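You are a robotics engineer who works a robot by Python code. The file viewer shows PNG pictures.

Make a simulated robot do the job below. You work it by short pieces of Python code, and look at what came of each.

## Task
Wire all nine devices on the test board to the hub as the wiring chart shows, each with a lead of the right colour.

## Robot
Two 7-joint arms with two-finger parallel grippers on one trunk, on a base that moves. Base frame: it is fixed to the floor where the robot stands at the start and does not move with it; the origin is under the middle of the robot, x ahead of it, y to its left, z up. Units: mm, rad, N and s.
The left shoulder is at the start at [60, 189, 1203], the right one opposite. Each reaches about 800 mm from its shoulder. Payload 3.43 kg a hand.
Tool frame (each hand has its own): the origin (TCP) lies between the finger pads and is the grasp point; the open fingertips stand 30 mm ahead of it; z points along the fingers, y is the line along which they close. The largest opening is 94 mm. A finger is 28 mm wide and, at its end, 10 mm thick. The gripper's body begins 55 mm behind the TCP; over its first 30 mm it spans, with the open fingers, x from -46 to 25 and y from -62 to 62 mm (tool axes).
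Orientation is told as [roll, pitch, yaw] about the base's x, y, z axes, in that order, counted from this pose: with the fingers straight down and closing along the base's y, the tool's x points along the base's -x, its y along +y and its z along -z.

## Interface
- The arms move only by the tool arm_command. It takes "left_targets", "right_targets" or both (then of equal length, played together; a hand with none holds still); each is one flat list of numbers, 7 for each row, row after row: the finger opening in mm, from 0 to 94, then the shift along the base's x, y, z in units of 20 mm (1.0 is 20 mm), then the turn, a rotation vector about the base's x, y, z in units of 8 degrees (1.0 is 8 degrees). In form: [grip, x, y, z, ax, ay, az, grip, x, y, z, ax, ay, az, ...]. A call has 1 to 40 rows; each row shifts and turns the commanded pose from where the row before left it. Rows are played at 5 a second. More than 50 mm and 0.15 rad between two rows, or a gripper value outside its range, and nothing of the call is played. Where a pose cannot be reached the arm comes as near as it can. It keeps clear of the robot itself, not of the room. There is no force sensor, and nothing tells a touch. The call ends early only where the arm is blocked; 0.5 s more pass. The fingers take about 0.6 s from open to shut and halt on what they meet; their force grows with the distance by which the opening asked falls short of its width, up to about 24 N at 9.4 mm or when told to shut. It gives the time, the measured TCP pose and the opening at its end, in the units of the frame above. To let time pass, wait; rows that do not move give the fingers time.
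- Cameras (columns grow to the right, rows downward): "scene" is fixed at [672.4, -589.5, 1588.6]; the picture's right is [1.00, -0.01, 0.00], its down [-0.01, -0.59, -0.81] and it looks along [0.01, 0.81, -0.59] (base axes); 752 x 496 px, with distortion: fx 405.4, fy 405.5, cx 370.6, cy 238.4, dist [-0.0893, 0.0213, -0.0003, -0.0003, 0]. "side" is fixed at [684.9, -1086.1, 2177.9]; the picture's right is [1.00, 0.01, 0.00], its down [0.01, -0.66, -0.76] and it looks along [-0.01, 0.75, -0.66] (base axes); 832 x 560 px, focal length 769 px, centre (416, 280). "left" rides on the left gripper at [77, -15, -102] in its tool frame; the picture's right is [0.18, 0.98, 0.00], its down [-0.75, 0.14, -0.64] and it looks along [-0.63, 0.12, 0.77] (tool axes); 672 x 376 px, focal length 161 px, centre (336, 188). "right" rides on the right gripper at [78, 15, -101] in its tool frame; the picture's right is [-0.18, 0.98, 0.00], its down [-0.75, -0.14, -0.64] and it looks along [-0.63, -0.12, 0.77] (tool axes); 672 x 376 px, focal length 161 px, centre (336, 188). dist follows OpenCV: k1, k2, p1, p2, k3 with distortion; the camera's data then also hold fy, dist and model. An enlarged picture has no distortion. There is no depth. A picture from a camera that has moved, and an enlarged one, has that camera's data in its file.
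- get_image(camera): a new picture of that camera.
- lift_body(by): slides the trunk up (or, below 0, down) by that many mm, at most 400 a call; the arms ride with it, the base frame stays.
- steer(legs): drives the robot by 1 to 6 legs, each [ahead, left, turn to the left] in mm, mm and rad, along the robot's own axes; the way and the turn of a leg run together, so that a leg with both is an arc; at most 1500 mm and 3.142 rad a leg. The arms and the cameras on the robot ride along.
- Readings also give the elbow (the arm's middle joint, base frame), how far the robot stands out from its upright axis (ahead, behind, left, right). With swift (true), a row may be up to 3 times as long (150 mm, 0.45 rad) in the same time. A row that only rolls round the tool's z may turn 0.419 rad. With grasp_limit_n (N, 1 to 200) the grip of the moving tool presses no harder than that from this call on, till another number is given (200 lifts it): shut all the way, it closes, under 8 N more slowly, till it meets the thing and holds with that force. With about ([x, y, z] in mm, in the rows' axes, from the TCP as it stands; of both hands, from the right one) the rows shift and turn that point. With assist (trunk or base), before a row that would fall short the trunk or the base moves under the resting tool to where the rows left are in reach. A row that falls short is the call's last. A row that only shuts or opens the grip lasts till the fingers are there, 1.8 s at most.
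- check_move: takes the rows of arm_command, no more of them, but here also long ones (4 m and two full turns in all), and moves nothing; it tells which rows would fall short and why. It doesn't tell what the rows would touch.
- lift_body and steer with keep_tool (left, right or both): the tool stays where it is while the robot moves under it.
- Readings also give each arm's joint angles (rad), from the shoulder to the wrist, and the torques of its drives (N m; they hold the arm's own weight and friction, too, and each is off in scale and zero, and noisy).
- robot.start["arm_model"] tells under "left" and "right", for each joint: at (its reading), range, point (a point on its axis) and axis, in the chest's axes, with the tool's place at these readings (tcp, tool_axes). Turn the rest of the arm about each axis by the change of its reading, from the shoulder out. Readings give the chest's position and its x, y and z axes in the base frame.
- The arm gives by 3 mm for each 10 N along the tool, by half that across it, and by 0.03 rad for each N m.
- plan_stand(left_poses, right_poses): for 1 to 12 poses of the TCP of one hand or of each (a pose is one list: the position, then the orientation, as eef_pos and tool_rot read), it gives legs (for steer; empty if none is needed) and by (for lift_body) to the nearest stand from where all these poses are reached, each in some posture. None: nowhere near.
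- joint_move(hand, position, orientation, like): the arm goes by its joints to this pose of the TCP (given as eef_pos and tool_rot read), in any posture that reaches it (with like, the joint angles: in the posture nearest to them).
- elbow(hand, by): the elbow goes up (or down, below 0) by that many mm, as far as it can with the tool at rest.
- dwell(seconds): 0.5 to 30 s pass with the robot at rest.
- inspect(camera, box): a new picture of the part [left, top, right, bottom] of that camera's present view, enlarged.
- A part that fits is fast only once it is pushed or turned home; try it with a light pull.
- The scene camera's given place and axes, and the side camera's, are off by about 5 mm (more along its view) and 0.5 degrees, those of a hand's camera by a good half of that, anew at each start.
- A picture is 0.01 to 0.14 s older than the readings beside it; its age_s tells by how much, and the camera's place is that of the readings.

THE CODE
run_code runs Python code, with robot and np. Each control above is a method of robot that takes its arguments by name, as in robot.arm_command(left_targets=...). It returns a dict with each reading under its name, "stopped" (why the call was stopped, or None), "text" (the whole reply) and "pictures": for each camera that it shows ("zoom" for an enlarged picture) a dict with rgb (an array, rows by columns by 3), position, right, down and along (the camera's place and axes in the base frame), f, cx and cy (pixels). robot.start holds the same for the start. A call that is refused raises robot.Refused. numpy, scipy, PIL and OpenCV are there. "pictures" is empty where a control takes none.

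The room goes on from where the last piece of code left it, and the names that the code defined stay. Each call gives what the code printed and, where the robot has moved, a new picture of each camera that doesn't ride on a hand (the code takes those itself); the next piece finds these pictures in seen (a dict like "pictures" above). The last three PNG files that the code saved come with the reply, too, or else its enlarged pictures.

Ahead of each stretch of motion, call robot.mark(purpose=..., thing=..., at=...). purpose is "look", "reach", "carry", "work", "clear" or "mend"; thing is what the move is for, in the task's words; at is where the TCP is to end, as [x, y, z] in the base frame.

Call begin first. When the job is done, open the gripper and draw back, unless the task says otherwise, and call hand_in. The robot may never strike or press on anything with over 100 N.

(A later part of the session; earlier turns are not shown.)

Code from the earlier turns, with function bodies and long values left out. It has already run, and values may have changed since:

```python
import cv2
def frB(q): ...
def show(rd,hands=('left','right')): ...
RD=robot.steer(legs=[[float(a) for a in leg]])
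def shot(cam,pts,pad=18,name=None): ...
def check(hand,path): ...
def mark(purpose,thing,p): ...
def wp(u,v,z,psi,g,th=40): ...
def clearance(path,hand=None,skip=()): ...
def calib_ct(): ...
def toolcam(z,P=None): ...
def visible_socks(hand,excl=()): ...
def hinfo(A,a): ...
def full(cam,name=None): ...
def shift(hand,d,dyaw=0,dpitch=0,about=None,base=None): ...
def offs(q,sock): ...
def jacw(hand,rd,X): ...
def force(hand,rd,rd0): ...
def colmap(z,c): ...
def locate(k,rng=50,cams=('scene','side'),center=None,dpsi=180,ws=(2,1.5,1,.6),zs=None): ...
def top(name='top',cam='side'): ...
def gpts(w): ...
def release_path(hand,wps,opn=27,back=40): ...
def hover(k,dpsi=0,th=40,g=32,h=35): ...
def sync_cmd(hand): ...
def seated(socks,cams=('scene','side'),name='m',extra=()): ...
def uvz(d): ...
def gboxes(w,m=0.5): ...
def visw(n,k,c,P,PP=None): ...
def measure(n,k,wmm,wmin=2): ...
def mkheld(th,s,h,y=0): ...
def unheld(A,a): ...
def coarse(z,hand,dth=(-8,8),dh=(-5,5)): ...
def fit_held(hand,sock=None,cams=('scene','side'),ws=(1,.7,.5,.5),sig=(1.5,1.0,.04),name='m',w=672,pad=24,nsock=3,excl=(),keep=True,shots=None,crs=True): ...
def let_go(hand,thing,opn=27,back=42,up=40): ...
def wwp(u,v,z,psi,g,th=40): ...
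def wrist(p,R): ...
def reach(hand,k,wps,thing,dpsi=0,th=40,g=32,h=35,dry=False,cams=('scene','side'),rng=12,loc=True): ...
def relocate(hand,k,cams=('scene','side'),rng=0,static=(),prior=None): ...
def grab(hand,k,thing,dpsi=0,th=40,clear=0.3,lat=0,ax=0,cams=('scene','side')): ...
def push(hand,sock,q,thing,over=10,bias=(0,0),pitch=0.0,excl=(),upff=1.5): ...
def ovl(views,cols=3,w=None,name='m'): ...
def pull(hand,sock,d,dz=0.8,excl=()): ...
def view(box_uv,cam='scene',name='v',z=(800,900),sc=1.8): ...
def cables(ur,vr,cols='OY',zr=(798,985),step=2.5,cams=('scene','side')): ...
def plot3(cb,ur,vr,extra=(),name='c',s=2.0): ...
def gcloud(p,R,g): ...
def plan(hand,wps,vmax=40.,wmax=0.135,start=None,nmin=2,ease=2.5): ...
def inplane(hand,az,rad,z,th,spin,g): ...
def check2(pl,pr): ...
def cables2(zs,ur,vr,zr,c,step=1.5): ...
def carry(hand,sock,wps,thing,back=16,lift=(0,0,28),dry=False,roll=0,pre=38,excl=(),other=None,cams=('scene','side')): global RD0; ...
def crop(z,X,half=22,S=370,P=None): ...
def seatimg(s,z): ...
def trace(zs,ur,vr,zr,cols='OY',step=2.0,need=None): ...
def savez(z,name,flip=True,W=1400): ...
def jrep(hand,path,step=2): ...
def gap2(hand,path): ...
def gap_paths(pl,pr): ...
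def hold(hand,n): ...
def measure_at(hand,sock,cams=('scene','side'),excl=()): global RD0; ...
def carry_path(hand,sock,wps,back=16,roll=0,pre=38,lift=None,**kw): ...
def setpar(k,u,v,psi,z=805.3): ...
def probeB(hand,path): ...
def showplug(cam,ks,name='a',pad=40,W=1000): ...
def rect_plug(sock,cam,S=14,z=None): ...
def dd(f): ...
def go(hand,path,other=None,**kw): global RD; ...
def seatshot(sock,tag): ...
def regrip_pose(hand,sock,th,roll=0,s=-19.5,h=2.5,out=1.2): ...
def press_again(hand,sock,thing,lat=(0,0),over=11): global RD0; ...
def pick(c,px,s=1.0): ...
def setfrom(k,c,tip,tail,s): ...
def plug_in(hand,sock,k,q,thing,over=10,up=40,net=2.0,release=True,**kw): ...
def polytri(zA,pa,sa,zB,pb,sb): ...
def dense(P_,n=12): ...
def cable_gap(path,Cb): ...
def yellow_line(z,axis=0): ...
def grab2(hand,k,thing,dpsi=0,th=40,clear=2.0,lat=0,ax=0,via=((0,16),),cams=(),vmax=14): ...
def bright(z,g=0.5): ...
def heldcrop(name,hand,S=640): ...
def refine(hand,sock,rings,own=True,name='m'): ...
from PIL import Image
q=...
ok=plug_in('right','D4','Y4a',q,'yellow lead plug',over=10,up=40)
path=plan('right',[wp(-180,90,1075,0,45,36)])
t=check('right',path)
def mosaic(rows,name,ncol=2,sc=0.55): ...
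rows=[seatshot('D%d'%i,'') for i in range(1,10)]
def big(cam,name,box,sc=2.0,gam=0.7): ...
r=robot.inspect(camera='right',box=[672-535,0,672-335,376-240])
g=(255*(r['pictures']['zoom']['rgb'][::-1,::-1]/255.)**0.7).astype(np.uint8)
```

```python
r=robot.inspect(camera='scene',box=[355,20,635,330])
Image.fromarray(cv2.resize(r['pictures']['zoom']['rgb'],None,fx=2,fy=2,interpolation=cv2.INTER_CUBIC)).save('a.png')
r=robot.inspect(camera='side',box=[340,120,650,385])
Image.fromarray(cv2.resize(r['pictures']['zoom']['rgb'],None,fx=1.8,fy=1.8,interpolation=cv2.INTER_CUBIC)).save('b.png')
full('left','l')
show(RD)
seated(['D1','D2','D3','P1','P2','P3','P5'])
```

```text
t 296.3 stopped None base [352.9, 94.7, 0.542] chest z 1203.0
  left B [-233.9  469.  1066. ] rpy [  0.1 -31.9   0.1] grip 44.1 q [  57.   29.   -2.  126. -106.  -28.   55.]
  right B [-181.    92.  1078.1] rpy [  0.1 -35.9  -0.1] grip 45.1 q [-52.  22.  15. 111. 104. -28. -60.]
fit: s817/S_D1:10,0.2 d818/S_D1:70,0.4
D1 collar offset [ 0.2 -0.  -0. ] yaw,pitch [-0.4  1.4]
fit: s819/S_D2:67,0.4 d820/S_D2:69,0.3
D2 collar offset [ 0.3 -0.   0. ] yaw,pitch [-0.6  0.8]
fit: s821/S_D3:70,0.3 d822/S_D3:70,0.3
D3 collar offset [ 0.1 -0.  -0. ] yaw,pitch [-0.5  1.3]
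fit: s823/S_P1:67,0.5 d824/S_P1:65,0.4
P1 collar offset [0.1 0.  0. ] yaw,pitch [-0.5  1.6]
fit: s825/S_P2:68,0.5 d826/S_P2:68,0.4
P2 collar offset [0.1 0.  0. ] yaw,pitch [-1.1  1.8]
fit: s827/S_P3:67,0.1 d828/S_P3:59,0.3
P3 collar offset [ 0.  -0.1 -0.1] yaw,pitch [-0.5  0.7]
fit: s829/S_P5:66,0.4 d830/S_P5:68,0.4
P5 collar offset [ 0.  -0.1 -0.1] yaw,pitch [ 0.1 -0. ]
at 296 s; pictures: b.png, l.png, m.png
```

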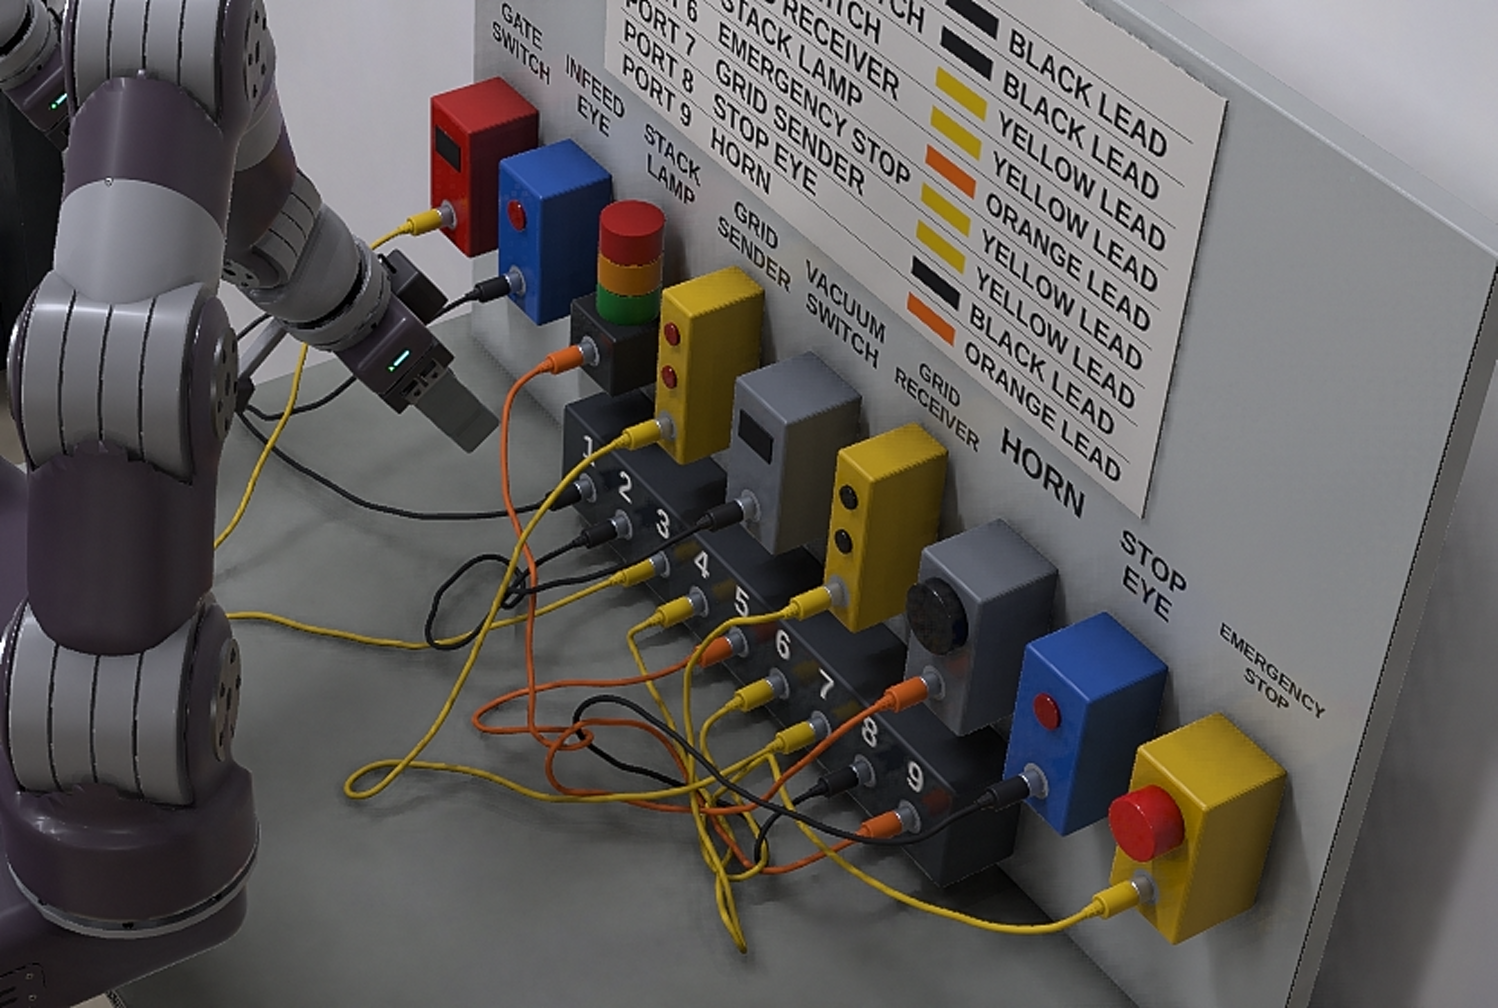

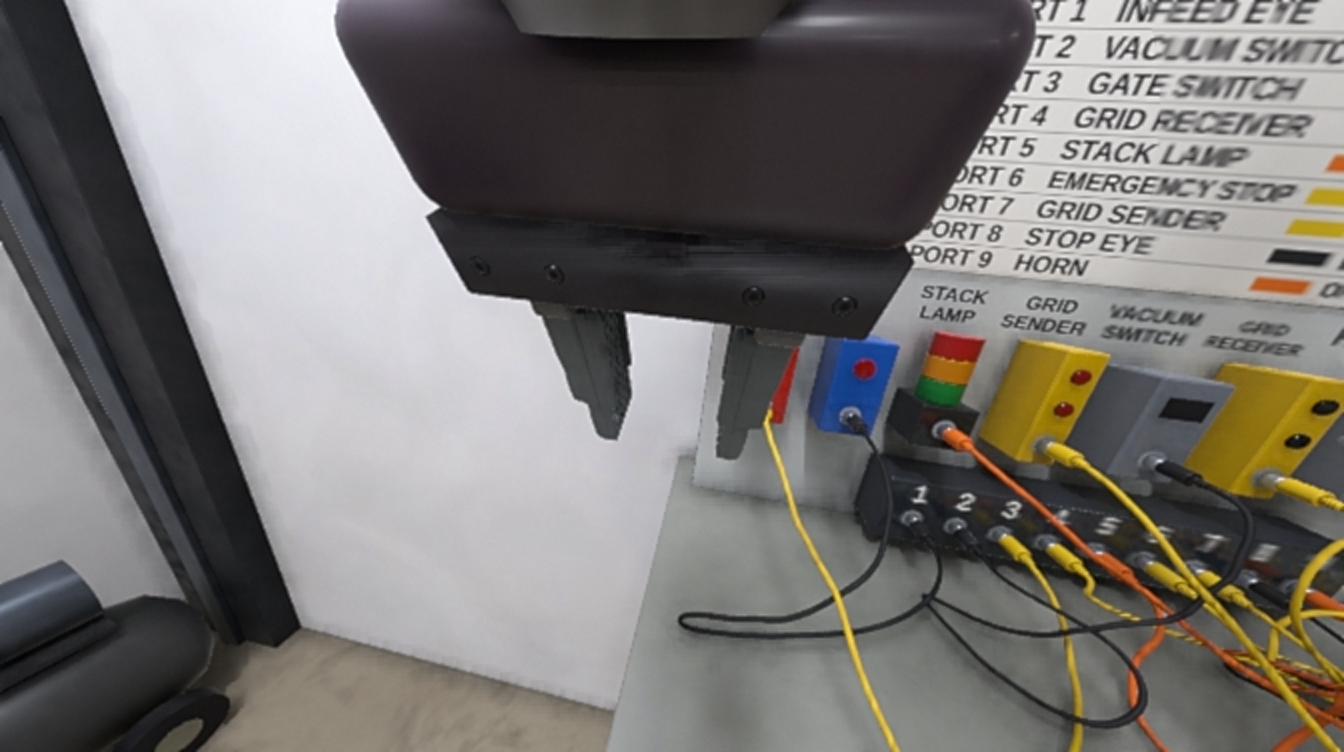

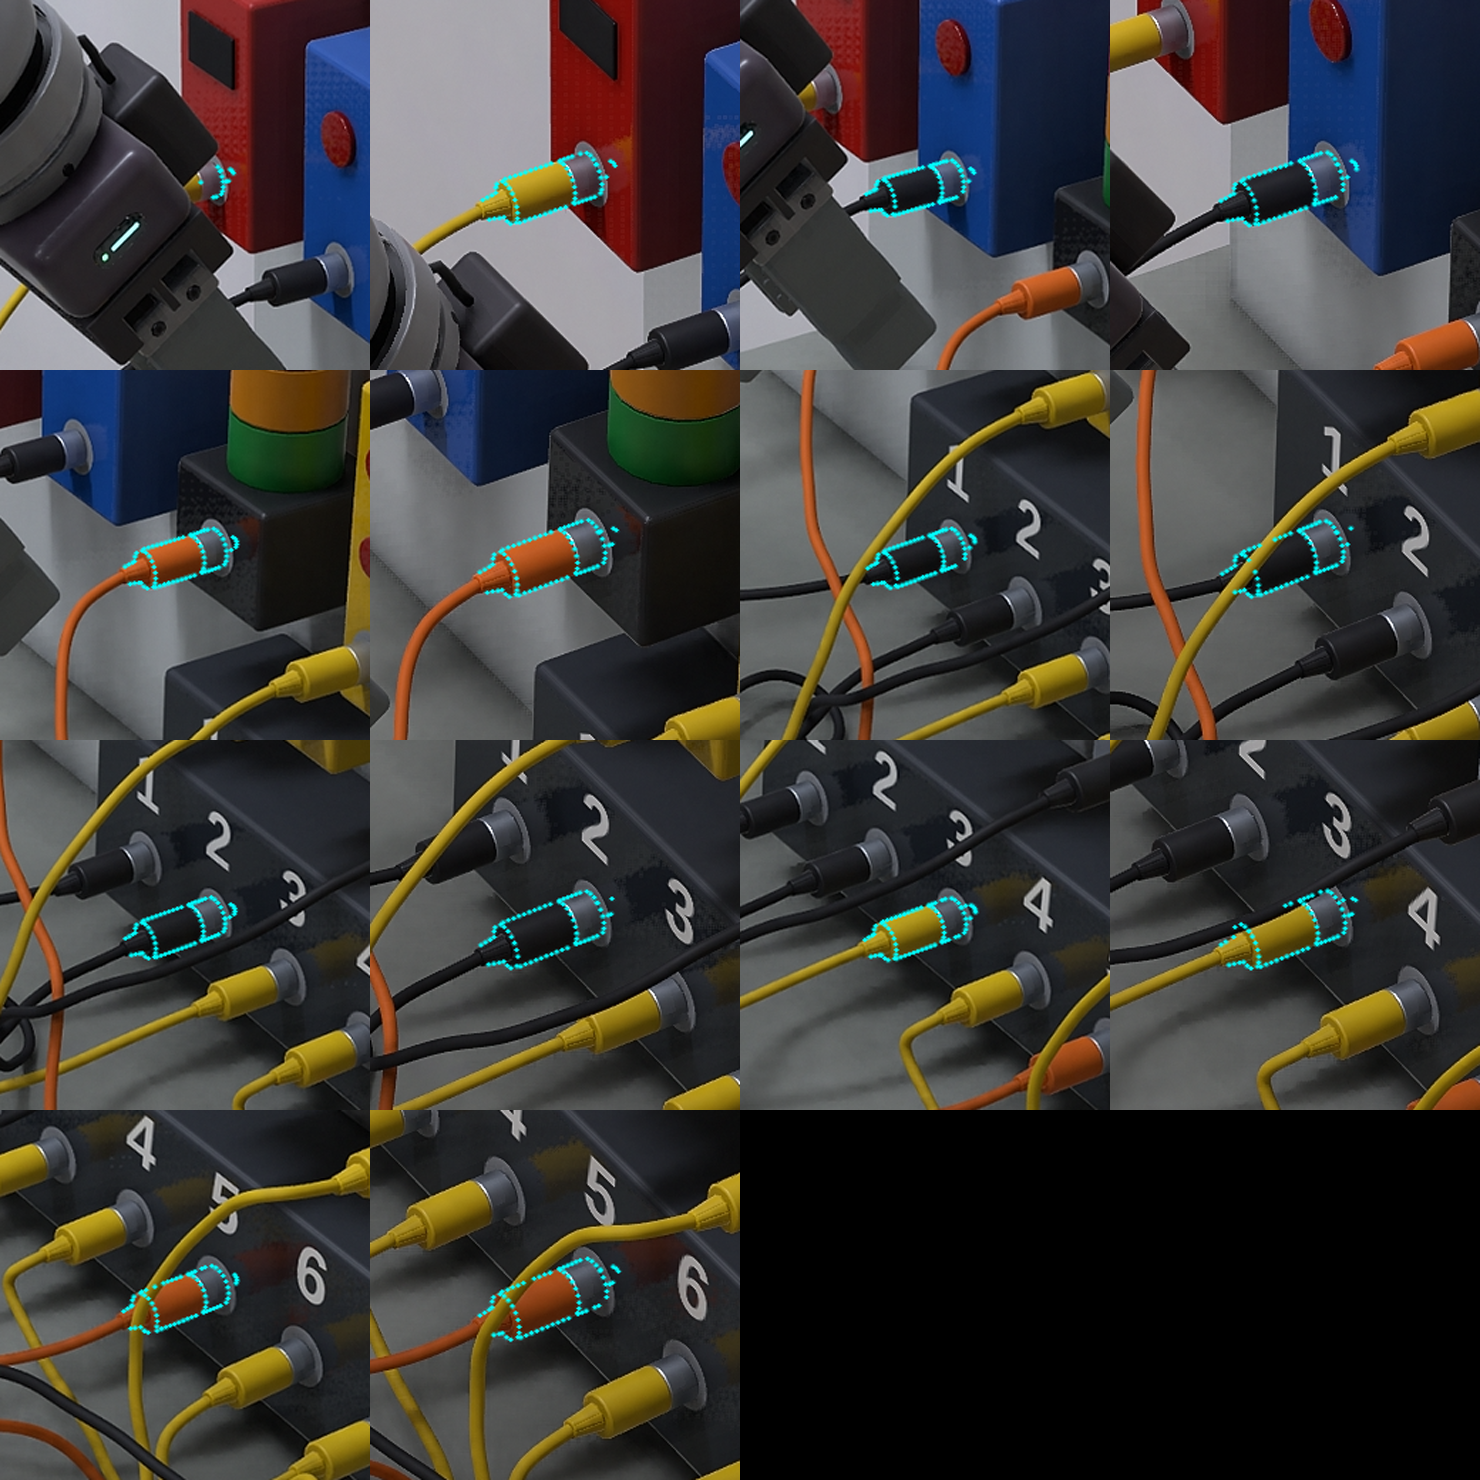

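Request:
hand_in()

```text
Handed in.
```

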